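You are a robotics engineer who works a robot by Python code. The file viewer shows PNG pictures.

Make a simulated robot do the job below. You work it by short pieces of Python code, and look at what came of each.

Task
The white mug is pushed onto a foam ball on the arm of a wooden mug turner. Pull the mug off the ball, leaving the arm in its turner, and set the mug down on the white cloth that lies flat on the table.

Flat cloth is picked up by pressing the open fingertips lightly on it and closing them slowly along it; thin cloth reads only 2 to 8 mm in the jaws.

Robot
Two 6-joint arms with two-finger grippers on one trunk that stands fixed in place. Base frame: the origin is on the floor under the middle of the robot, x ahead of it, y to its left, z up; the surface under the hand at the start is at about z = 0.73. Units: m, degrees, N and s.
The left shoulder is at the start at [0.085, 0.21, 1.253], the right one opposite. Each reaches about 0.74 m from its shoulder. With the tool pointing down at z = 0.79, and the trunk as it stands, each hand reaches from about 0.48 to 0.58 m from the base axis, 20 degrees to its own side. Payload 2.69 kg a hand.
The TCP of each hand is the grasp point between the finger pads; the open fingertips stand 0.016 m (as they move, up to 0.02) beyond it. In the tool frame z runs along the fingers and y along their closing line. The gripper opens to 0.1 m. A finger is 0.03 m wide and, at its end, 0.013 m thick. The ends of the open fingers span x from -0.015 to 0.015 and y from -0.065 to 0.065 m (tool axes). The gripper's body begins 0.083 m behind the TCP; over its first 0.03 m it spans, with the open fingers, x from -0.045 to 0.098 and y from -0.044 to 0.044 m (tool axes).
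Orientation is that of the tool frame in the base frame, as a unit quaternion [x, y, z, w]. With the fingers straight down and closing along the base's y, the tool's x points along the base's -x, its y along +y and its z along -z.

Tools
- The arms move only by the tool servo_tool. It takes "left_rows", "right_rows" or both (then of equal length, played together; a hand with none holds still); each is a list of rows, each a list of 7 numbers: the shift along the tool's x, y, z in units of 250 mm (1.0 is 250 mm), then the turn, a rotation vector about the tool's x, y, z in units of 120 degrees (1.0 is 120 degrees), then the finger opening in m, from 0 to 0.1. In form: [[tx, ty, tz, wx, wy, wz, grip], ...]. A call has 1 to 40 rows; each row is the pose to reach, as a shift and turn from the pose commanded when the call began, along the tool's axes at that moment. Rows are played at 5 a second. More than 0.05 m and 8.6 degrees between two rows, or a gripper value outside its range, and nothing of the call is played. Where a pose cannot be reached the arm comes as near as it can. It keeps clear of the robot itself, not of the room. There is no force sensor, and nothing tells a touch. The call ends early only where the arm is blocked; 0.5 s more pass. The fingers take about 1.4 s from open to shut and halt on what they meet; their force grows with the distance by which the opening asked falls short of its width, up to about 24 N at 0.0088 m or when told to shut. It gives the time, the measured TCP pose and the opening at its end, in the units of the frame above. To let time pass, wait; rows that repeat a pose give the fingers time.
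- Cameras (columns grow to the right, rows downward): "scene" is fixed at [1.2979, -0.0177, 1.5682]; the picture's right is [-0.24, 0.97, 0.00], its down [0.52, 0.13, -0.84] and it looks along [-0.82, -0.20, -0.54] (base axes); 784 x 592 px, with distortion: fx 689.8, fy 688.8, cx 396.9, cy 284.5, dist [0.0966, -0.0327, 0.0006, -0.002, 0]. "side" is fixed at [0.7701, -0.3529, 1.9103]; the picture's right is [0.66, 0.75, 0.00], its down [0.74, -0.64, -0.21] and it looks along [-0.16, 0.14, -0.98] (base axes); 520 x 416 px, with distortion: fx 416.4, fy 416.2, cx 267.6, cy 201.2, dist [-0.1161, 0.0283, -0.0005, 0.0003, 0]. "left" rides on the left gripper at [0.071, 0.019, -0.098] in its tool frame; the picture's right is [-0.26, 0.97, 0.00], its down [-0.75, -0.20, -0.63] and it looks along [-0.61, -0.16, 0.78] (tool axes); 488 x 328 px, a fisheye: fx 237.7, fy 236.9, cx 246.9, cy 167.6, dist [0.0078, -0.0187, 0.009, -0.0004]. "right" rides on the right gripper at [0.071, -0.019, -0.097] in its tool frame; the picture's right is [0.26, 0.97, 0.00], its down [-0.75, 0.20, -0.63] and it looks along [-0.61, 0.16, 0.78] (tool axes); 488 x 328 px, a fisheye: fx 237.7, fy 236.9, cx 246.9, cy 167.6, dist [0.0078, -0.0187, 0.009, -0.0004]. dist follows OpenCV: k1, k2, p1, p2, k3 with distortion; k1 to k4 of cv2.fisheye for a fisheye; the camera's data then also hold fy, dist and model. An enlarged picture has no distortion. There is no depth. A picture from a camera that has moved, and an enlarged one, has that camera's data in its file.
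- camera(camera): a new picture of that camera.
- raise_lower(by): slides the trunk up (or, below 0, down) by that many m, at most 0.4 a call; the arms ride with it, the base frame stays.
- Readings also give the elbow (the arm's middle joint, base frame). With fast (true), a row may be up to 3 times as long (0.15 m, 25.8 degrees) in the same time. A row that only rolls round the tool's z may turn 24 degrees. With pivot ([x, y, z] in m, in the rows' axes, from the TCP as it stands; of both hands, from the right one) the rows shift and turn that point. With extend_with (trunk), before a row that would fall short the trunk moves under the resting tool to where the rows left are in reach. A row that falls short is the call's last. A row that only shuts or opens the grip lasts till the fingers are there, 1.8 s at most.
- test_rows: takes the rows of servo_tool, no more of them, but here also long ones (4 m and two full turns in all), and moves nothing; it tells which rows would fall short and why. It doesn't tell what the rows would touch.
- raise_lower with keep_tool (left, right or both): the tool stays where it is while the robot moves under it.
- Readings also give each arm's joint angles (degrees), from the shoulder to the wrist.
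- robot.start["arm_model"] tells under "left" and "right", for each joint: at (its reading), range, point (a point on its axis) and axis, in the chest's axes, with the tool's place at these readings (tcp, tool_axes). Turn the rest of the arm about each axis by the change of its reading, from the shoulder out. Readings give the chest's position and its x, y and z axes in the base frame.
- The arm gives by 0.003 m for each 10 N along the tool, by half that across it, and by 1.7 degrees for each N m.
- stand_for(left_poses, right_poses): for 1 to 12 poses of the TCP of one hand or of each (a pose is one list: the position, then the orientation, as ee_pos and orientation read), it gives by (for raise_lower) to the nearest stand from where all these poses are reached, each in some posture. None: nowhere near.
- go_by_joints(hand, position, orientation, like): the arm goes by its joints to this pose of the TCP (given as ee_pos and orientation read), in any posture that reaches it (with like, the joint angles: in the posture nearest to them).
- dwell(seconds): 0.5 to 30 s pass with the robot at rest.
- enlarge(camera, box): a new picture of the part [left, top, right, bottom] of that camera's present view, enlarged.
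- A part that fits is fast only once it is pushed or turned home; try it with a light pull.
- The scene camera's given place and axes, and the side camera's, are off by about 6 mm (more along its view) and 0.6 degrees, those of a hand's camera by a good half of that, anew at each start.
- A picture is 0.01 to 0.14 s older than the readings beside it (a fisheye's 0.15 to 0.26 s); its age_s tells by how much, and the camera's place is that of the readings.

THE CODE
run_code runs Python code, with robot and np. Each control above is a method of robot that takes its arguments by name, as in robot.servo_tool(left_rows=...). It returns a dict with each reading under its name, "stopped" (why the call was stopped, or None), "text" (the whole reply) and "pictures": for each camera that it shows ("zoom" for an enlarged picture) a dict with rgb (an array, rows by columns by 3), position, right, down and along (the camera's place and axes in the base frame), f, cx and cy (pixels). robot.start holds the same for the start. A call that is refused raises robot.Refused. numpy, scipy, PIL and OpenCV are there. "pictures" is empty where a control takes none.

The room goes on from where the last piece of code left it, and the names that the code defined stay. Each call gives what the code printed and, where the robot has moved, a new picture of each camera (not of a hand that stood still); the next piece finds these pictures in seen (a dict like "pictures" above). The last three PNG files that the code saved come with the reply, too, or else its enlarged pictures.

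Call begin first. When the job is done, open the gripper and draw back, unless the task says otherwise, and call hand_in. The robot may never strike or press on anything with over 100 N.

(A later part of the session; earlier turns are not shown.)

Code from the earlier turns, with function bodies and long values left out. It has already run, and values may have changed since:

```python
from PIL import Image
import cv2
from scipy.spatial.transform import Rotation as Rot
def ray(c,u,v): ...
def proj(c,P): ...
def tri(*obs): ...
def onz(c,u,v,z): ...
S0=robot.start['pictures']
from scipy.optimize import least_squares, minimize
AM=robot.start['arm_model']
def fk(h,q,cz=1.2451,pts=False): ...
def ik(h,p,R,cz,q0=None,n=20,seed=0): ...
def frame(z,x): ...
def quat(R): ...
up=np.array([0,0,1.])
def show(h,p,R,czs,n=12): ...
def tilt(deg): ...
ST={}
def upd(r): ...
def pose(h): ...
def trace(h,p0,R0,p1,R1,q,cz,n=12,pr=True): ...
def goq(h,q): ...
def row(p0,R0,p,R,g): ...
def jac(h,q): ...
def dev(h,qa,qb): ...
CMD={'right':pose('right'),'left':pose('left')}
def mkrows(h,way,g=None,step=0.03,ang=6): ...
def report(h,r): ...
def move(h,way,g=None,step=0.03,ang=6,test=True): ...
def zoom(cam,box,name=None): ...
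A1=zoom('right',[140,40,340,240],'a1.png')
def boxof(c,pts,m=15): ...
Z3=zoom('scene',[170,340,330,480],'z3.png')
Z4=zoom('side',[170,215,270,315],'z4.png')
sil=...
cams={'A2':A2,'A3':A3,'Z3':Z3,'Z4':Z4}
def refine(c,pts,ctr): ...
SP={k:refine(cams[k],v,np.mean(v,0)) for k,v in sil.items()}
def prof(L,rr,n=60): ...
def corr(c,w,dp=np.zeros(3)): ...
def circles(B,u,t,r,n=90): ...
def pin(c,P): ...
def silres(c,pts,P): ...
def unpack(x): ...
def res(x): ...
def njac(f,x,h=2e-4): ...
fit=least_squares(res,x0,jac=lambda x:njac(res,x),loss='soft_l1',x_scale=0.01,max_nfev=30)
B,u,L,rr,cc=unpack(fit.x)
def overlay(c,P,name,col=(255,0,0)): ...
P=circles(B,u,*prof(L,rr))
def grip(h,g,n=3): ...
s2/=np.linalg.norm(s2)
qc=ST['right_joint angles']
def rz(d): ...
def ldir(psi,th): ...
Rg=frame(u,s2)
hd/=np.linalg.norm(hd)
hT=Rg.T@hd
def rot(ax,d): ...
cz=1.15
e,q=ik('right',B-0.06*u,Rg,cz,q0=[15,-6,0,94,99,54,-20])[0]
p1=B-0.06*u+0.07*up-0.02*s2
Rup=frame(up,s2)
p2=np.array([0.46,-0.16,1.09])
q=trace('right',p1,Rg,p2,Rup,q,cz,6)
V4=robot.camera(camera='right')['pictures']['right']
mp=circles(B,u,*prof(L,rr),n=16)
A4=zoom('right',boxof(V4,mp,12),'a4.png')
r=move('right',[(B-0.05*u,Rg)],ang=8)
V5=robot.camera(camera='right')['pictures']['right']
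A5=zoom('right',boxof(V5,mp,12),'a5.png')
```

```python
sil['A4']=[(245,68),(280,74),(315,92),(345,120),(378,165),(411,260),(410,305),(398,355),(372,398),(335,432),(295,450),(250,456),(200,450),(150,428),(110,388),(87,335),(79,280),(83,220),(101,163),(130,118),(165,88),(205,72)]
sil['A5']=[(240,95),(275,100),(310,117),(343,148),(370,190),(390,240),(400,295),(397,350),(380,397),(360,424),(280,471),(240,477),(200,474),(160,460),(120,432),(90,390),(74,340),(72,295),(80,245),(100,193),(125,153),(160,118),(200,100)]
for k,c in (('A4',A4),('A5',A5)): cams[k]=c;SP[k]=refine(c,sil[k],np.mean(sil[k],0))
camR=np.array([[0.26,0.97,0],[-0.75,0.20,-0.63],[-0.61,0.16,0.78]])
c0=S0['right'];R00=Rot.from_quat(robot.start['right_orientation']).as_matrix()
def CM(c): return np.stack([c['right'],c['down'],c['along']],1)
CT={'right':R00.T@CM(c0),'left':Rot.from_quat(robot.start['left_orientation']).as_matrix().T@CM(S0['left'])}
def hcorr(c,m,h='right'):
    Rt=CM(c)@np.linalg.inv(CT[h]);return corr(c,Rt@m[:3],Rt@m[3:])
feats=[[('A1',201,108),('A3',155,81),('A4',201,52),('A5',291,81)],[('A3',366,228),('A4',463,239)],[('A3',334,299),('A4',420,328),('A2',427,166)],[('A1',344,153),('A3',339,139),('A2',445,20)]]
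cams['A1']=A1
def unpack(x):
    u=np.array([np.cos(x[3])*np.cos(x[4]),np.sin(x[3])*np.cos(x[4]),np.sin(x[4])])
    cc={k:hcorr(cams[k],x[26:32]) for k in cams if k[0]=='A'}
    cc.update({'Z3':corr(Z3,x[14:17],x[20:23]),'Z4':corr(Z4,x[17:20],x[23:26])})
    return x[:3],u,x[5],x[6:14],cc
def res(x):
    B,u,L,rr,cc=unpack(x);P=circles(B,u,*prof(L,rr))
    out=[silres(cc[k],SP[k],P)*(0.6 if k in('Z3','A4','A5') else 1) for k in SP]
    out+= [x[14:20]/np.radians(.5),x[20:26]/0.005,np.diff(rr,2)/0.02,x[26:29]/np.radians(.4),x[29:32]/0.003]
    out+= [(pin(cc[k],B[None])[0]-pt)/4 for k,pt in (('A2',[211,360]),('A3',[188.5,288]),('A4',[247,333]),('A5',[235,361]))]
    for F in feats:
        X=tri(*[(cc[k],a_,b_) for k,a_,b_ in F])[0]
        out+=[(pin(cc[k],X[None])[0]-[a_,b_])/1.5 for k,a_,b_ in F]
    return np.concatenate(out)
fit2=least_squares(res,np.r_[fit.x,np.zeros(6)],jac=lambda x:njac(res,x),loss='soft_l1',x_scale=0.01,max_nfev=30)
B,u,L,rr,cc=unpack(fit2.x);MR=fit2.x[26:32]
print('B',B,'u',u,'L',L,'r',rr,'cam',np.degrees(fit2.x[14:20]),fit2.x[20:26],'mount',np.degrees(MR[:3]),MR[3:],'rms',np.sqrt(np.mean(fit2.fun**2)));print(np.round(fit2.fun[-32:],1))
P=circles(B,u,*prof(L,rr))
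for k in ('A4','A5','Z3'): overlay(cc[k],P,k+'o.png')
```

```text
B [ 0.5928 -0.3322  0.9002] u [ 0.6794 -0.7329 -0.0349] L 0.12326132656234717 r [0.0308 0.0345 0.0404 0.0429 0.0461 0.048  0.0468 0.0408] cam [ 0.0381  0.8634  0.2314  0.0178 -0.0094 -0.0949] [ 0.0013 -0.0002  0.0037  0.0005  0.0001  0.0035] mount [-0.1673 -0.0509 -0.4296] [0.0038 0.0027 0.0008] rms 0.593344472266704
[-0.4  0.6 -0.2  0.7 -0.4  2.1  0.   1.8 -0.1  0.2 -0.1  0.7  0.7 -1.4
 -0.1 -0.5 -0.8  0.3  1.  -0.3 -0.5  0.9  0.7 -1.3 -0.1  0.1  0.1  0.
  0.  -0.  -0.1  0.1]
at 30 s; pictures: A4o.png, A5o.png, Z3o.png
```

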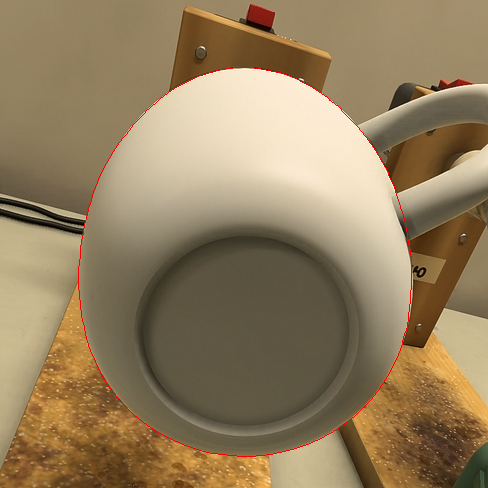

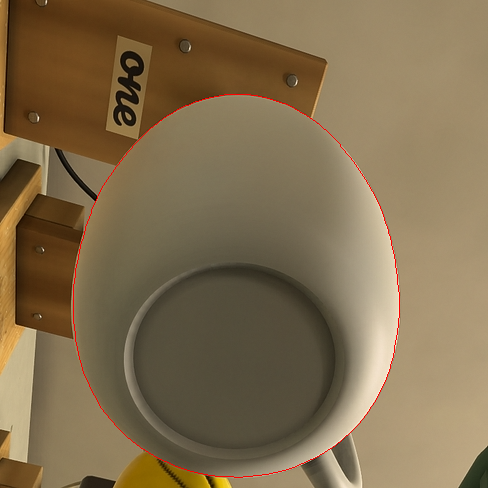

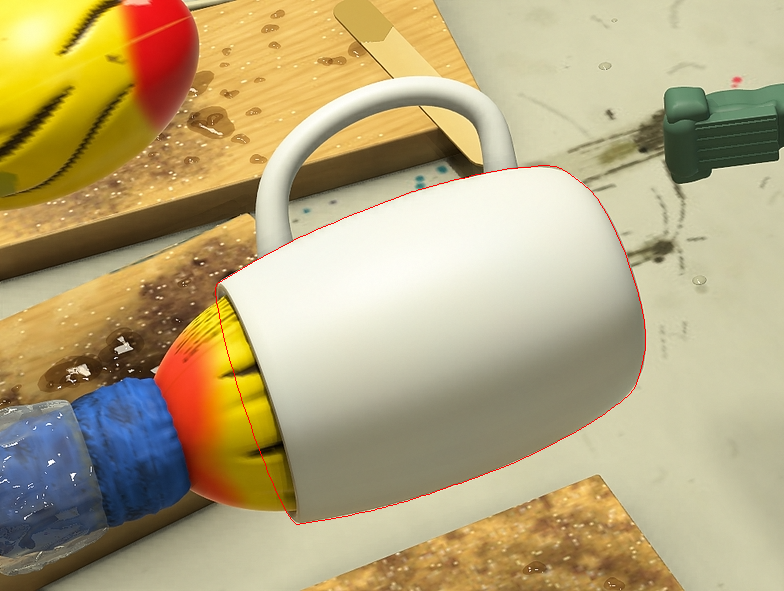

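```python
s2=np.cross(up,u);s2/=np.linalg.norm(s2);up2=np.cross(u,s2);Rg=frame(u,s2)
def sync(h): CMD[h]=pose(h)
def rel(h='right'):
    p,R=pose(h);d=p-B;print('  along %.4f side %.4f up %.4f'%(d@u,d@s2,d@up2),'ang',np.round(np.degrees(Rot.from_matrix(Rg.T@R).as_rotvec()),2))
upd(robot.dwell(seconds=0.5));sync('right')
move('right',[(B-0.03*u,Rg)],step=0.01);rel()
sync('right');move('right',[(B+0.008*u,Rg)],step=0.008);rel()
Z5=zoom('scene',[190,335,390,485],'z5.png');H5=zoom('right',[90,30,400,260],'h5.png');zoom('side',[170,190,290,300],'s5.png')
```

```text
right stopped None pos [ 0.5722 -0.3119  0.9019] err mm [-0.2 -1.7  0.6] deg [0.1 0.1 0.1] w 0.0998 q [17.8, -0.8, 0.0, 94.0, 107.8, 56.2, -27.2] cz 1.1681 t 31.0
  along -0.0289 side -0.0013 up 0.0007 ang [ 0.11  0.14 -0.05]
right stopped None pos [ 0.5983 -0.3365  0.8999] err mm [ 0.1  1.5 -0.1] deg [-0.3 -0.  -0. ] w 0.0998 q [23.1, 4.9, 0.0, 85.5, 110.4, 56.5, -22.6] cz 1.1681 t 32.4
  along 0.0069 side 0.0011 up -0.0001 ang [-0.19 -0.02 -0.16]
at 32 s; pictures: scene, right, side, z5.png, h5.png, s5.png
```

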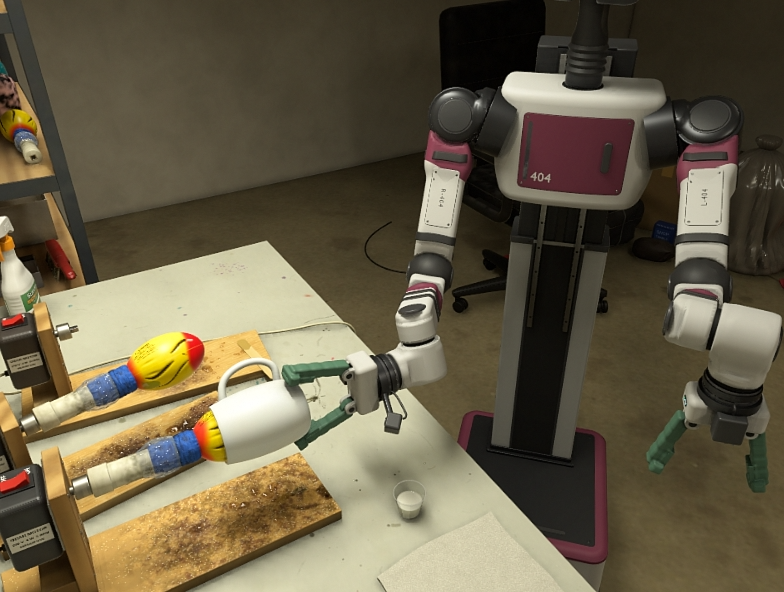

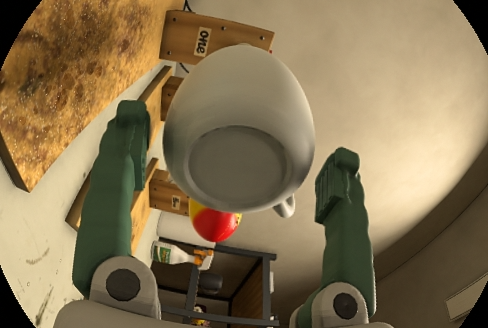

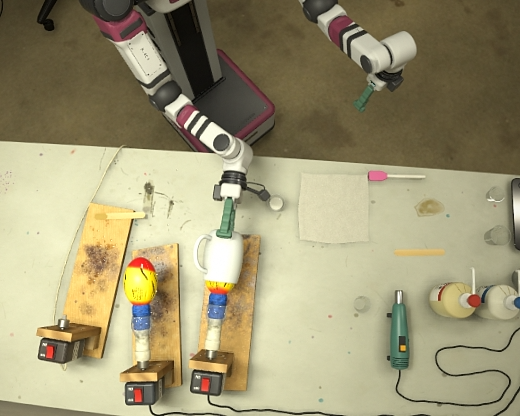

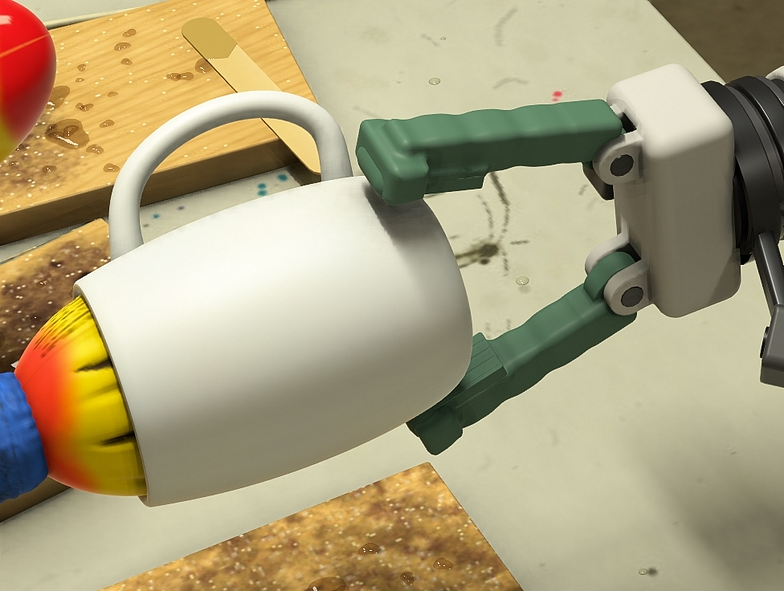

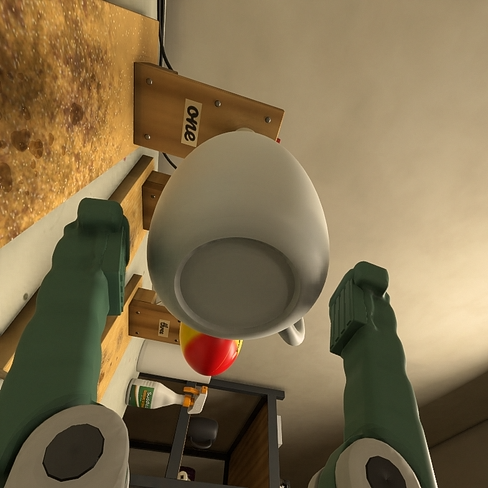

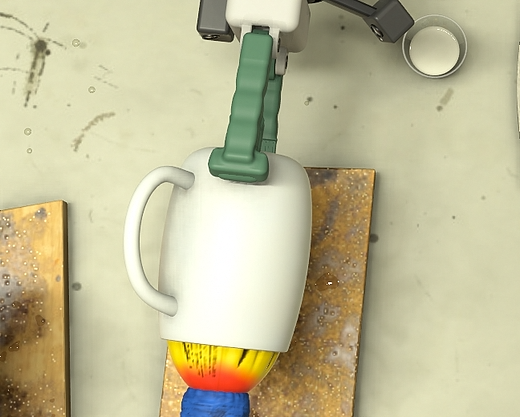

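```python
upd(robot.dwell(seconds=0.5));rel();sync('right')
REF=zoom('scene',[0,330,360,592]);REFS=zoom('side',[160,215,290,410])
move('right',[(B+0.028*u,Rg)],step=0.004);upd(robot.dwell(seconds=0.5));rel()
H6=zoom('right',[110,30,380,260]);c=hcorr(H6,MR);overlay(c,P,'h6.png')
Z6=zoom('scene',[190,335,390,485],'z6.png')
```

```text
along 0.0066 side 0.0011 up -0.0000 ang [-0.19 -0.02 -0.16]
right stopped None pos [ 0.6121 -0.3524  0.8989] err mm [ 0.3  0.3 -0.4] deg [-0.3 -0.  -0. ] w 0.0998 q [25.8, 7.9, 0.0, 80.7, 112.1, 55.9, -20.1] cz 1.1681 t 34.6
  along 0.0281 side 0.0005 up -0.0003 ang [-0.19 -0.02 -0.16]
at 35 s; pictures: scene, right, side, h6.png, z6.png
```

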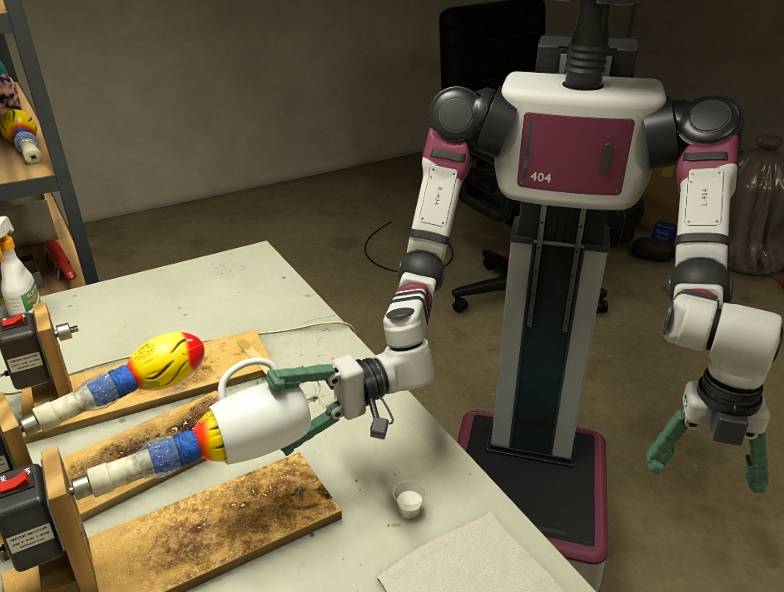

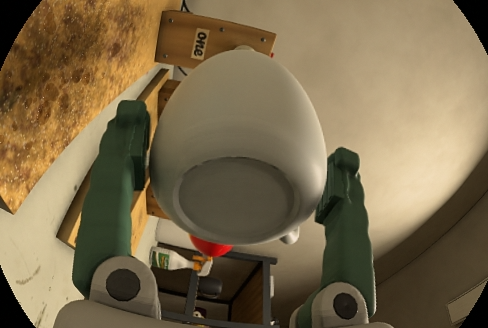

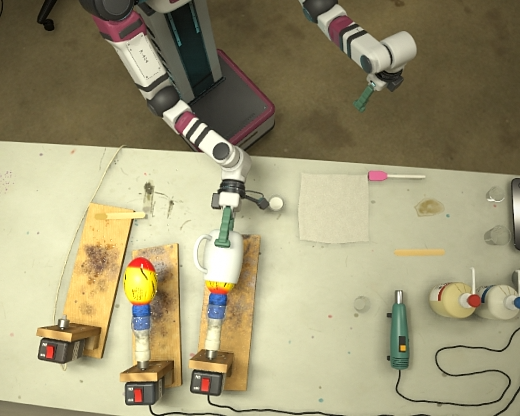

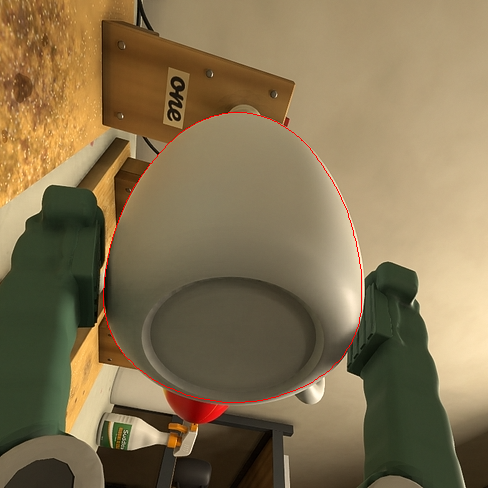

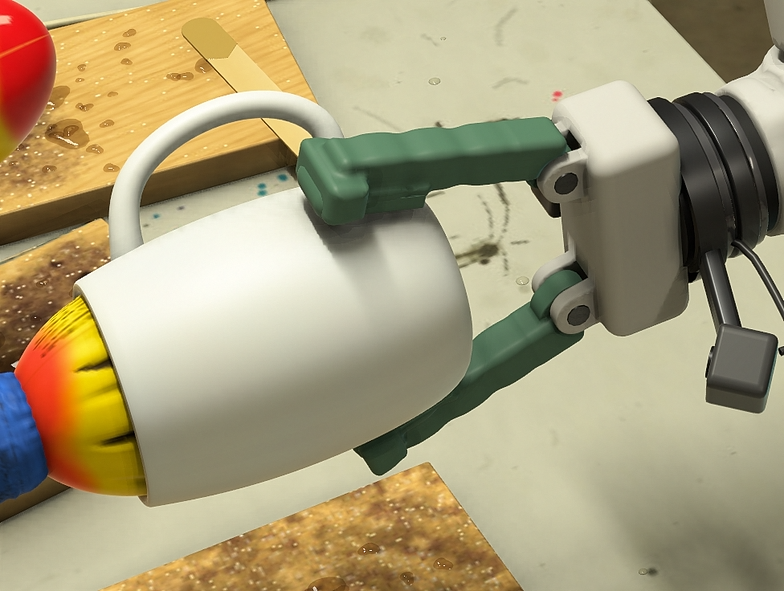

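```python
sync('right')
grip('right',0.07,n=5);rel()
def shift(Za,Zb,box):
    l,t,r_,b=box;ga=cv2.cvtColor(Za['rgb'],cv2.COLOR_RGB2GRAY).astype(np.float32);gb=cv2.cvtColor(Zb['rgb'],cv2.COLOR_RGB2GRAY).astype(np.float32)
    m=cv2.matchTemplate(gb,ga[t:b,l:r_],cv2.TM_CCOEFF_NORMED);_,v,_,(x,y)=cv2.minMaxLoc(m);return (x-l,y-t,round(v,2))
def check(name='c.png'):
    Z=zoom('scene',[0,330,360,592],name)
    print('  px shift (0.65mm each): motor',shift(REF,Z,(15,440,130,500)),'board',shift(REF,Z,(660,370,750,450)),'pipe',shift(REF,Z,(185,300,260,365)),'tape',shift(REF,Z,(310,235,400,330)),'rim',shift(REF,Z,(470,265,520,315)))
    return Z
check();HG=zoom('right',[110,30,380,260],'hg.png');pG,RG=pose('right')
move('right',[(CMD['right'][0]-0.008*u,CMD['right'][1])],step=0.002);rel();check('c2.png')
```

```text
right stopped None pos [ 0.6123 -0.3524  0.8988] err mm [ 0.1  0.  -0.2] deg [ 0.4  0.1 -0.2] w 0.0926 q [25.9, 8.0, 0.0, 80.9, 113.0, 56.1, -20.5] cz 1.1681 t 36.8
  along 0.0281 side 0.0006 up -0.0005 ang [ 0.18 -0.19 -0.01]
  px shift (0.65mm each): motor (0, 0, 1.0) board (0, 0, 1.0) pipe (0, 0, 1.0) tape (0, 0, 1.0) rim (0, 0, 1.0)
right stopped None pos [ 0.6101 -0.3514  0.8976] err mm [ 3.3 -4.9 -1.7] deg [ 0.5  0.2 -0. ] w 0.0926 q [25.2, 7.6, 0.0, 82.3, 113.0, 56.4, -21.5] cz 1.1674 t 38.1
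  along 0.0259 side -0.0004 up -0.0017 ang [ 0.33 -0.04  0.05]
  px shift (0.65mm each): motor (1, 0, 0.93) board (1, -1, 0.98) pipe (1, 0, 0.99) tape (1, 0, 0.92) rim (1, -1, 0.98)
at 38 s; pictures: scene, right, side, c.png, hg.png, c2.png
```

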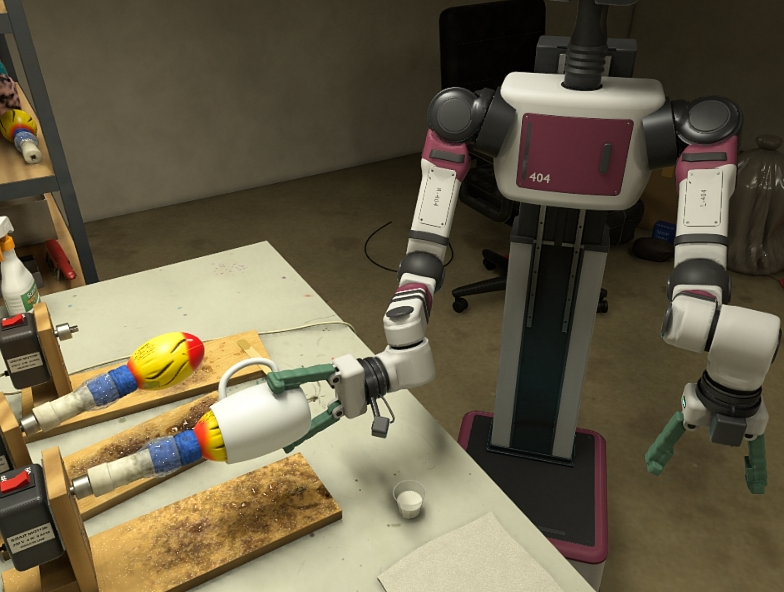

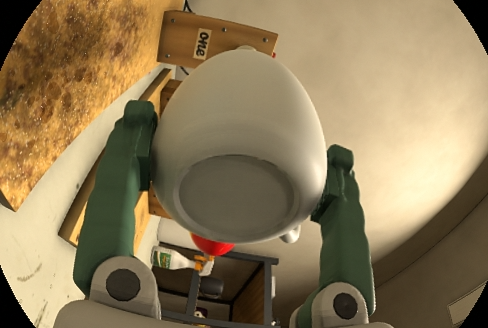

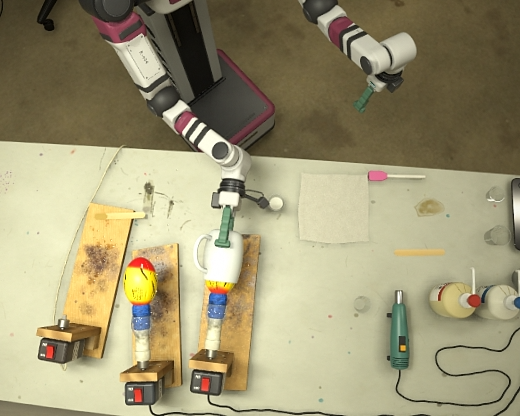

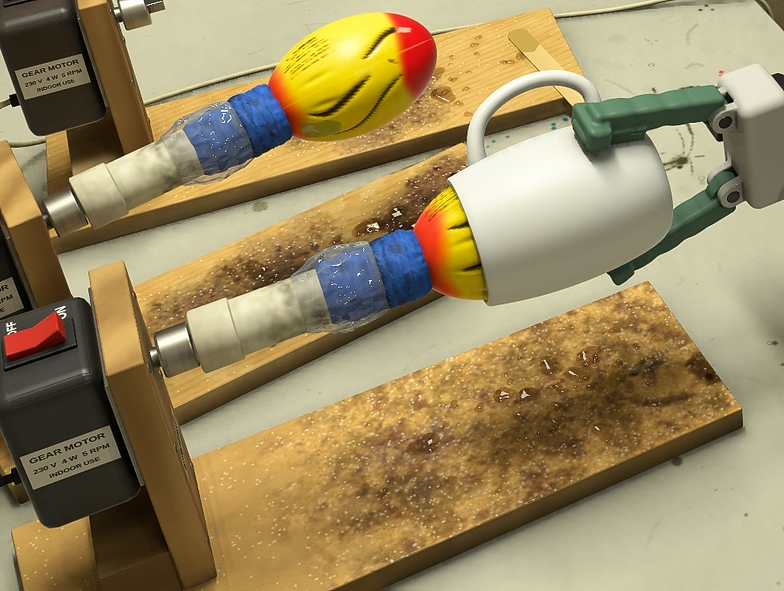

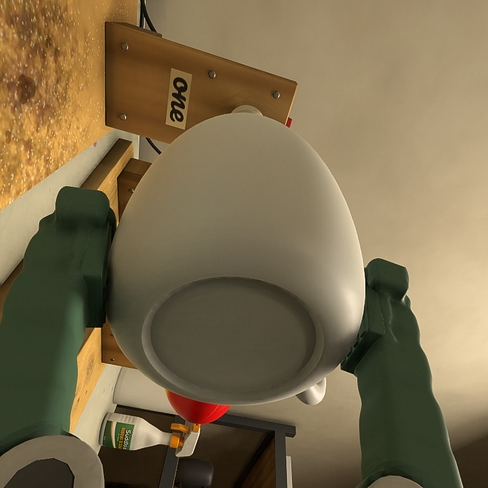

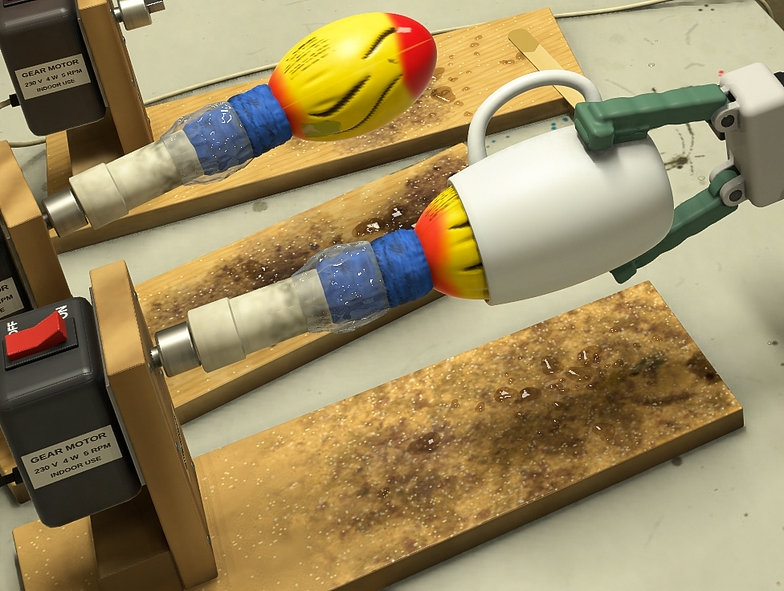

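```python
upd(robot.dwell(seconds=1.5));rel();check('c0.png')
pc,Rc=CMD['right']
move('right',[(pc,rot(u,-10)@Rc)],ang=2);rel();check('c2.png')
zoom('scene',[150,345,330,480],'c3.png')
```

```text
along 0.0263 side -0.0007 up -0.0013 ang [ 0.26 -0.22  0.02]
  px shift (0.65mm each): motor (3, -1, 0.97) board (2, -1, 0.99) pipe (2, -1, 0.99) tape (2, -1, 0.94) rim (2, -1, 1.0)
right stopped None pos [ 0.61   -0.3516  0.8978] err mm [ 3.2 -5.1 -1.5] deg [ 0.6 -0.1 -0.2] w 0.0915 q [25.1, 7.3, 0.0, 82.3, 112.4, 56.3, -30.8] cz 1.1673 t 41.0
  along 0.0260 side -0.0006 up -0.0015 ang [ 0.16 -0.11 -9.7 ]
  px shift (0.65mm each): motor (3, -1, 0.97) board (2, -1, 0.99) pipe (2, -1, 0.98) tape (2, -1, 0.77) rim (2, -1, 0.92)
at 41 s; pictures: scene, right, side, c0.png, c2.png, c3.png
```

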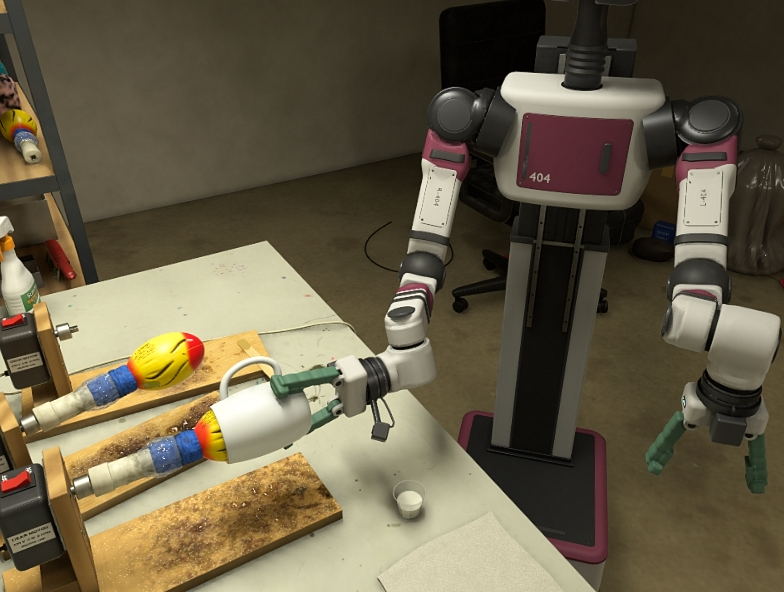

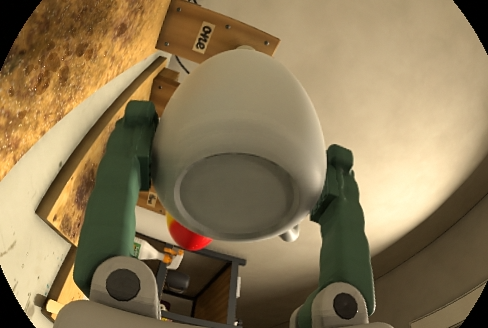

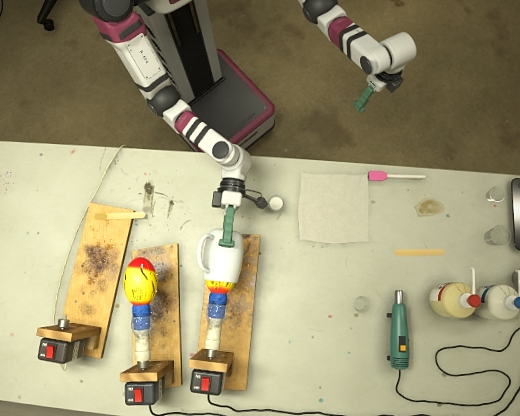

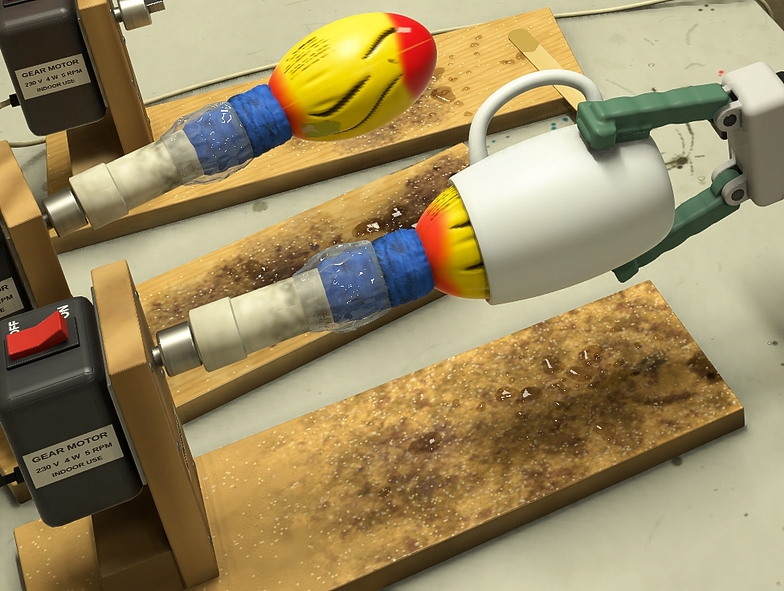

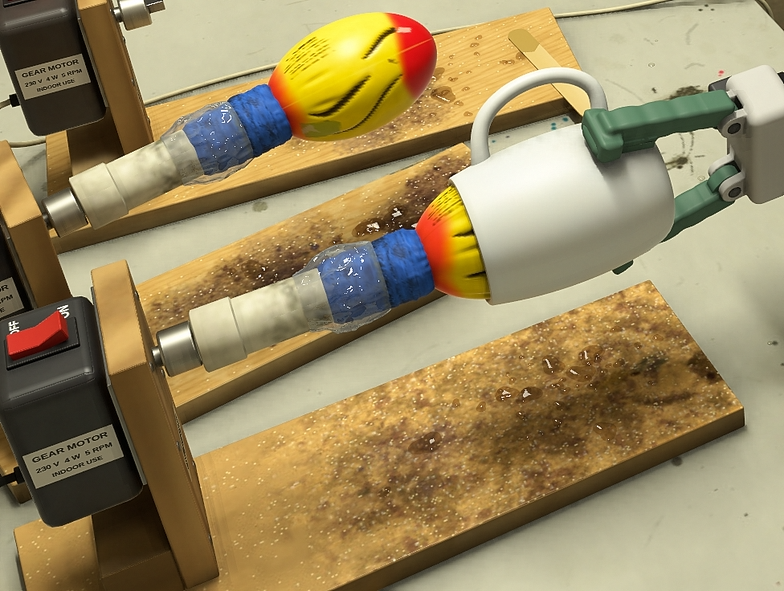

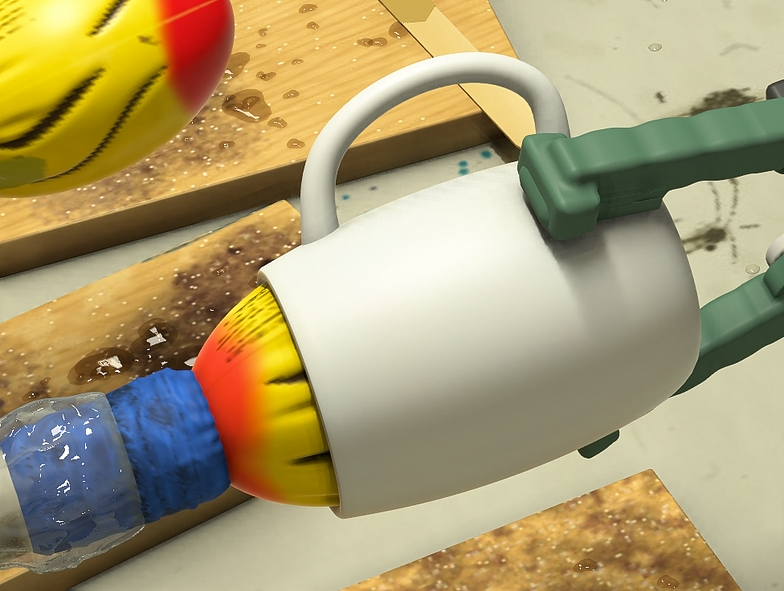

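```python
def info():
    q=ST['right_joint angles'];pf,Rf=fk('right',q,0);C=np.array(ST['chest axes']).T;pf=C@pf+ST['chest position']
    print('  chest',ST['chest position'],np.round(np.degrees(Rot.from_matrix(C).as_rotvec()),2),'reading-fk mm',np.round((pose('right')[0]-pf)*1000,1))
info()
move('right',[(pc,Rc)],ang=2);rel();check('c0.png');info()
move('right',[(pc-0.004*u,Rc)],step=0.001);rel();check('c2.png');info()
upd(robot.dwell(seconds=1.0));rel();check('c2.png');print(ST['right_width'])
zoom('right',[110,30,380,260],'hg2.png')
```

```text
chest [0.0015, -0.0011, 1.1673] [ 0.09  0.09 -0.01] reading-fk mm [ 0.7 -1.7 -0.8]
right stopped None pos [ 0.6099 -0.3516  0.898 ] err mm [ 3.1 -5.1 -1.3] deg [ 0.1  0.5 -0.1] w 0.0915 q [25.0, 7.4, 0.0, 82.4, 112.4, 56.2, -21.6] cz 1.1674 t 42.5
  along 0.0259 side -0.0007 up -0.0013 ang [ 0.18 -0.13 -0.45]
  px shift (0.65mm each): motor (3, -1, 0.98) board (2, -1, 0.99) pipe (3, -1, 0.98) tape (2, -1, 0.93) rim (2, -1, 1.0)
  chest [0.0015, -0.0009, 1.1674] [0.08 0.09 0.  ] reading-fk mm [ 0.8 -1.2 -0.9]
right stopped None pos [ 0.6067 -0.3486  0.8992] err mm [ 2.7 -5.  -0.2] deg [ 0.2  0.1 -0. ] w 0.091 q [24.5, 6.9, 0.0, 83.2, 111.9, 56.2, -21.5] cz 1.1676 t 43.7
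  along 0.0215 side -0.0010 up -0.0003 ang [-0.04 -0.01 -0.1 ]
  px shift (0.65mm each): motor (5, -2, 0.97) board (3, -2, 0.99) pipe (5, -2, 0.99) tape (5, -2, 0.9) rim (4, -2, 0.99)
  chest [0.0011, -0.0005, 1.1676] [ 0.09  0.13 -0.01] reading-fk mm [ 0.6 -1.1  0.1]
  along 0.0215 side -0.0010 up -0.0003 ang [-0.04 -0.01 -0.1 ]
  px shift (0.65mm each): motor (6, -2, 0.97) board (4, -2, 0.99) pipe (5, -2, 0.99) tape (5, -2, 0.92) rim (4, -2, 0.99)
0.091
at 45 s; pictures: scene, right, side, c0.png, c2.png, hg2.png
```

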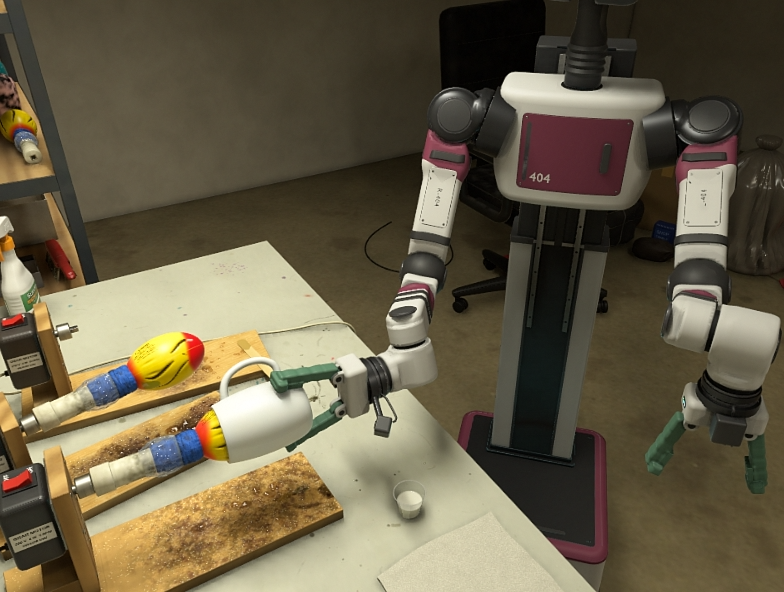

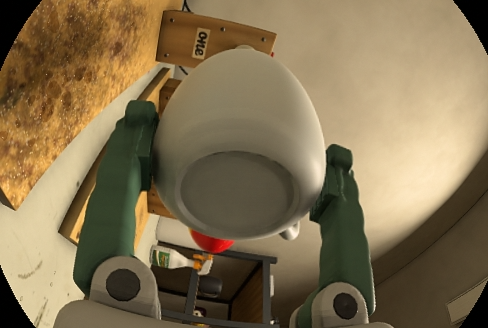

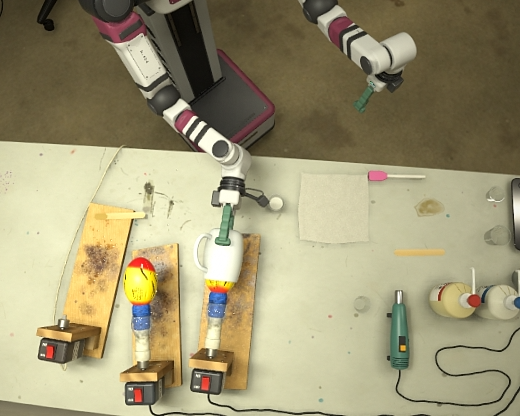

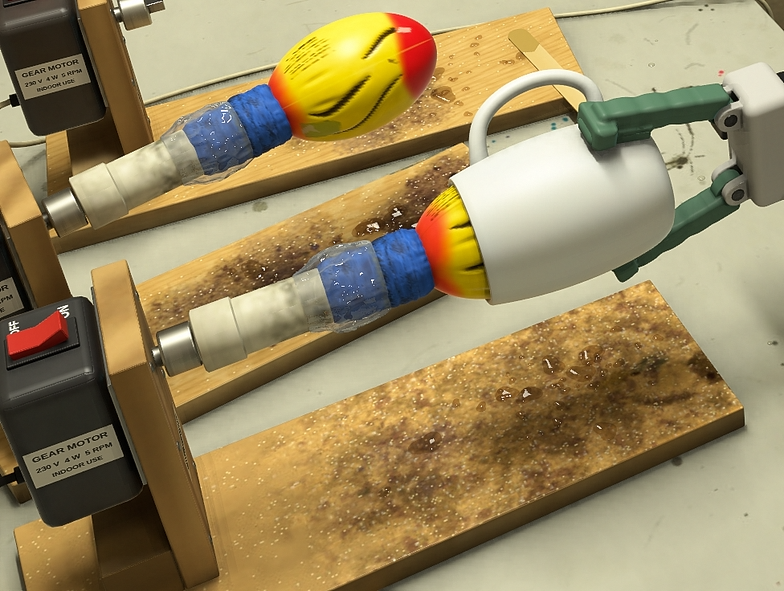

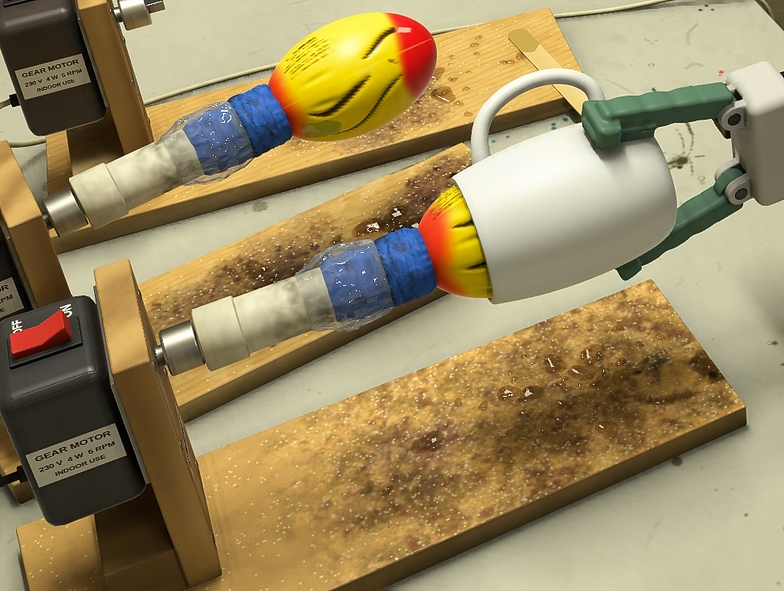

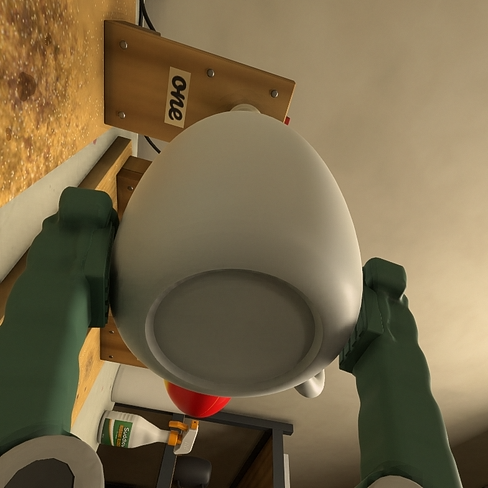

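```python
pc2=pc-0.001*u
move('right',[(pc2,Rc)],step=0.002);rel()
Cb=B+0.097*u
def about(p,R,c,ax,d):
    Q=rot(ax,d);return c+Q@(p-c),Q@R
T0=zoom('scene',[130,345,330,495]);ims=[T0['rgb']]
for d in (4,-4,0):
    move('right',[about(pc2,Rc,Cb,s2,d)],ang=1);rel();check('c0.png')
    ims.append(zoom('scene',[130,345,330,495])['rgb'])
Image.fromarray(np.vstack([np.hstack(ims[:2]),np.hstack(ims[2:])])).save('g2.png')
```

```text
right stopped None pos [ 0.6067 -0.3486  0.8993] err mm [ 0.6 -2.8 -0. ] deg [ 0.2  0.1 -0. ] w 0.091 q [24.7, 7.0, 0.0, 82.7, 111.9, 56.2, -21.3] cz 1.1682 t 45.3
  along 0.0215 side -0.0010 up -0.0002 ang [-0.04 -0.01 -0.1 ]
right stopped None pos [ 0.6068 -0.3478  0.9018] err mm [ 0.5 -1.7 -2.9] deg [-0.5 -0.4 -0.2] w 0.0901 q [24.8, 8.1, 0.0, 85.7, 118.3, 58.7, -26.5] cz 1.1666 t 46.3
  along 0.0209 side -0.0003 up 0.0023 ang [ 3.15 -0.17 -0.24]
  px shift (0.65mm each): motor (5, -2, 0.97) board (4, -3, 0.98) pipe (4, -2, 0.99) tape (4, -2, 0.9) rim (4, -3, 0.99)
right stopped None pos [ 0.606  -0.346   0.8983] err mm [-0.1 -0.2  4.4] deg [1.4 1.  0.1] w 0.0897 q [24.7, 5.8, 0.0, 80.6, 106.8, 54.7, -17.2] cz 1.1673 t 48.2
  along 0.0192 side 0.0003 up -0.0013 ang [-2.46  0.03  0.08]
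  px shift (0.65mm each): motor (6, -2, 0.97) board (4, -1, 0.98) pipe (5, -2, 0.99) tape (5, -2, 0.91) rim (5, -1, 0.99)
right stopped None pos [ 0.6059 -0.3448  0.8991] err mm [-0.2  1.  -0.2] deg [-0.9 -1.2  0.2] w 0.089 q [24.2, 6.2, 0.0, 82.5, 109.0, 55.3, -19.3] cz 1.1669 t 49.2
  along 0.0182 side 0.0010 up -0.0005 ang [-1.67  0.21  0.04]
  px shift (0.65mm each): motor (5, -2, 0.97) board (4, -2, 0.99) pipe (5, -2, 0.99) tape (4, -2, 0.92) rim (4, -2, 0.99)
at 49 s; pictures: scene, right, side, c0.png, g2.png
```

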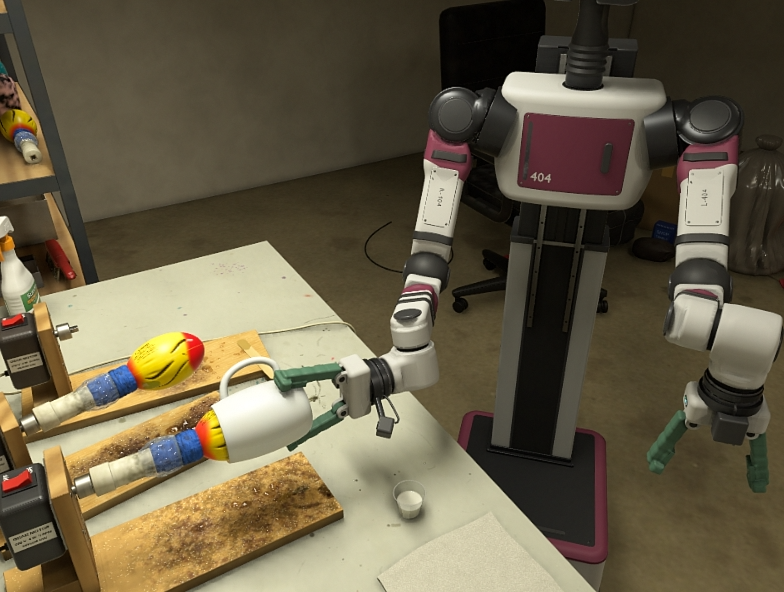

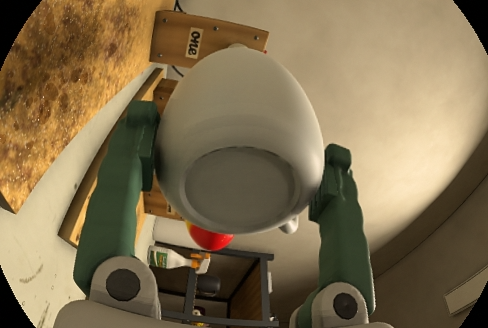

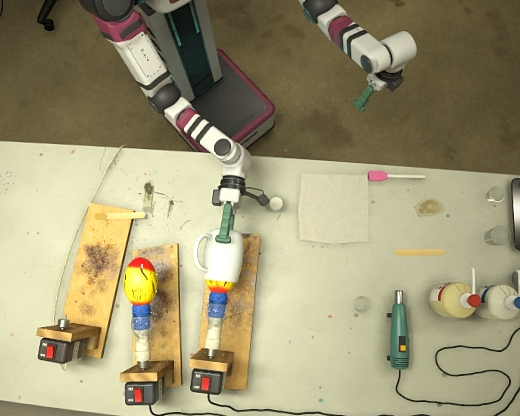

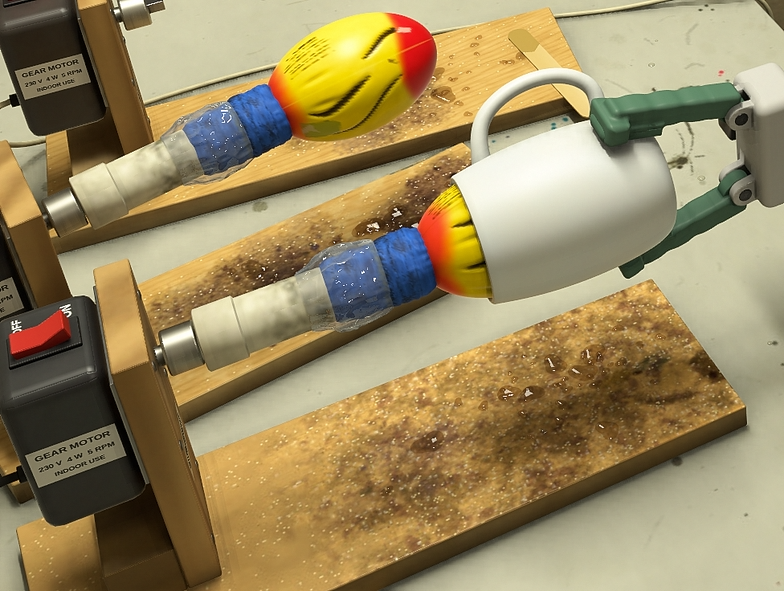

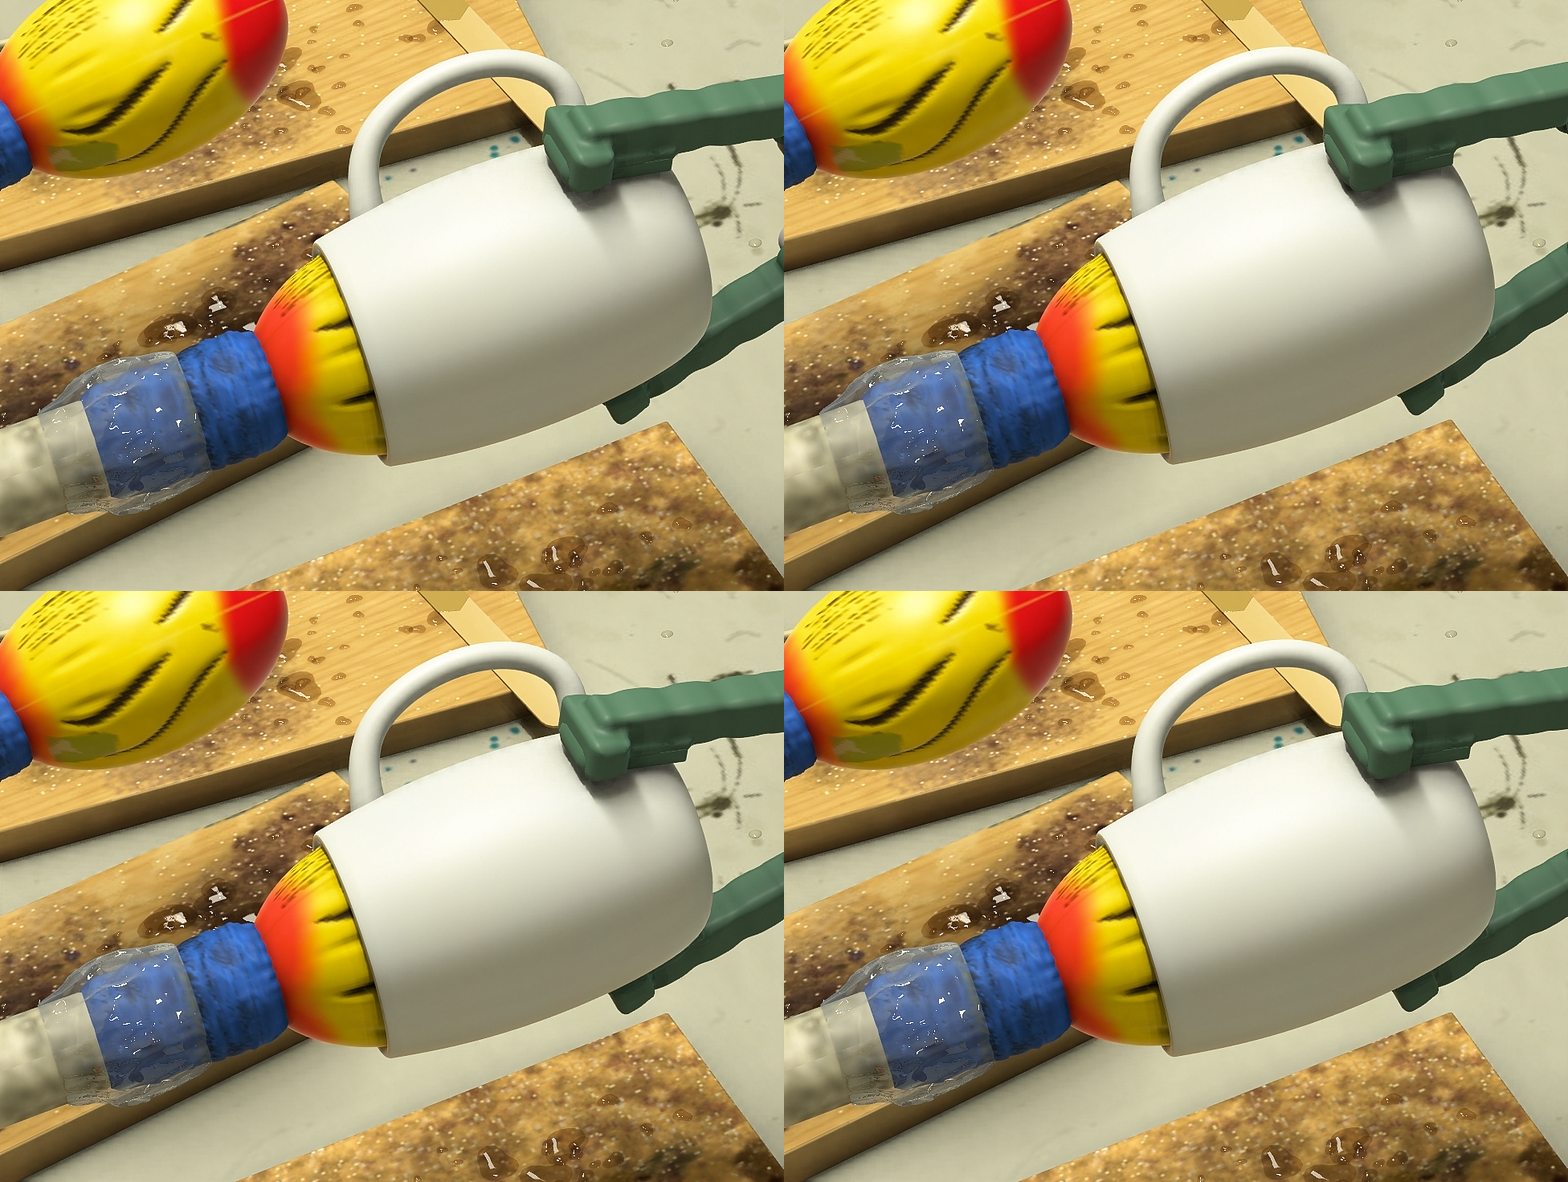

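```python
grip('right',0.1);sync('right')
move('right',[(B-0.04*u,Rg)],step=0.01);check('c0.png')
def fkv(h,Q):
    m=AM[h];n=len(Q);R=np.tile(np.eye(3),(n,1,1));t=np.zeros((n,3));P=[]
    for i in range(7):
        p=np.array(m['point'][i]);ax=np.array(m['axis'][i]);P.append(R@p+t)
        if np.linalg.norm(ax)<.5: continue
        Ri=Rot.from_rotvec(np.outer(np.radians(Q[:,i]-m['at'][i]),ax/np.linalg.norm(ax))).as_matrix()
        t=t+np.einsum('nij,nj->ni',R,p-Ri@p);R=R@Ri
    return R@np.array(m['tcp'])+t,R@np.array(m['tool_axes']).T,P
rs=np.random.RandomState(0);rgl=np.array(AM['left']['range'],float);lo=rgl[:,0].copy();hi=rgl[:,1].copy();lo[0]=20;hi[0]=140;lo[1]=-21;hi[1]=5
Q=rs.uniform(lo,hi,(400000,7));pp,RR,PP=fkv('left',Q);W=PP[5]
for dz in np.arange(-0.25,0.36,0.1):
    m=np.abs(W[:,2]-dz)<0.015;o=[]
    for x in (0.3,0.35,0.4,0.45,0.5,0.55):
        mm=m&(np.abs(W[:,0]-x)<0.01);o.append(W[mm,1].min() if mm.any() else np.nan)
    i=np.argmax(np.where(m,W@u,-9));print('dz %.2f'%dz,'min wrist y',np.round(o,3),'best along u',np.round(W[i],3),round(W[i]@u,3),np.round(Q[i]))
print('mug bottom along u',B@u)
```

```text
right stopped None pos [ 0.6056 -0.3472  0.8995] err mm [-0.5 -1.4  0.2] deg [0.3 0.1 0.1] w 0.0998 q [24.4, 7.0, 0.0, 83.5, 112.6, 56.2, -22.0] cz 1.1671 t 50.3
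right stopped None pos [ 0.5668 -0.3019  0.9001] err mm [ 1.2  1.  -1.5] deg [-0.  -0.2  0.1] w 0.0998 q [17.0, -2.9, 0.0, 94.9, 105.4, 56.0, -27.0] cz 1.167 t 52.0
  px shift (0.65mm each): motor (6, -2, 0.95) board (4, -1, 0.97) pipe (5, -2, 0.99) tape (5, -2, 0.9) rim (5, -1, 0.99)
dz -0.25 min wrist y [   nan    nan -0.023 -0.095 -0.043  0.069] best along u [ 0.447 -0.094 -0.237] 0.381 [ 64. -20.   0.  13. 154.  83.  83.]
dz -0.15 min wrist y [   nan    nan  0.014 -0.08  -0.112 -0.038] best along u [ 0.494 -0.109 -0.14 ] 0.42 [  77.  -21.    0.   20.  117. -102.  -65.]
dz -0.05 min wrist y [ 0.097  0.053  0.01  -0.075 -0.14  -0.078] best along u [ 0.488 -0.145 -0.048] 0.44 [  91.  -21.    0.   18.  126. -107.  -67.]
dz 0.05 min wrist y [ 0.05   0.004 -0.048 -0.186 -0.151 -0.085] best along u [ 0.483 -0.159  0.037] 0.444 [ 97. -21.   0.  29. 112. -66. 102.]
dz 0.15 min wrist y [-0.026 -0.098 -0.215 -0.184 -0.131 -0.059] best along u [ 0.443 -0.184  0.139] 0.431 [ 117.  -21.    0.   22.  101.   41. -130.]
dz 0.25 min wrist y [-0.237 -0.219 -0.185 -0.142 -0.08   0.012] best along u [ 0.421 -0.164  0.236] 0.398 [126. -15.   0.  25.  91. -70. 124.]
dz 0.35 min wrist y [-0.181 -0.155 -0.112 -0.056    nan    nan] best along u [ 0.38  -0.126  0.336] 0.339 [139.  -5.   0.  20. 111. -99.  36.]
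mug bottom along u 0.6148174209820889
at 52 s; pictures: scene, right, side, c0.png
```

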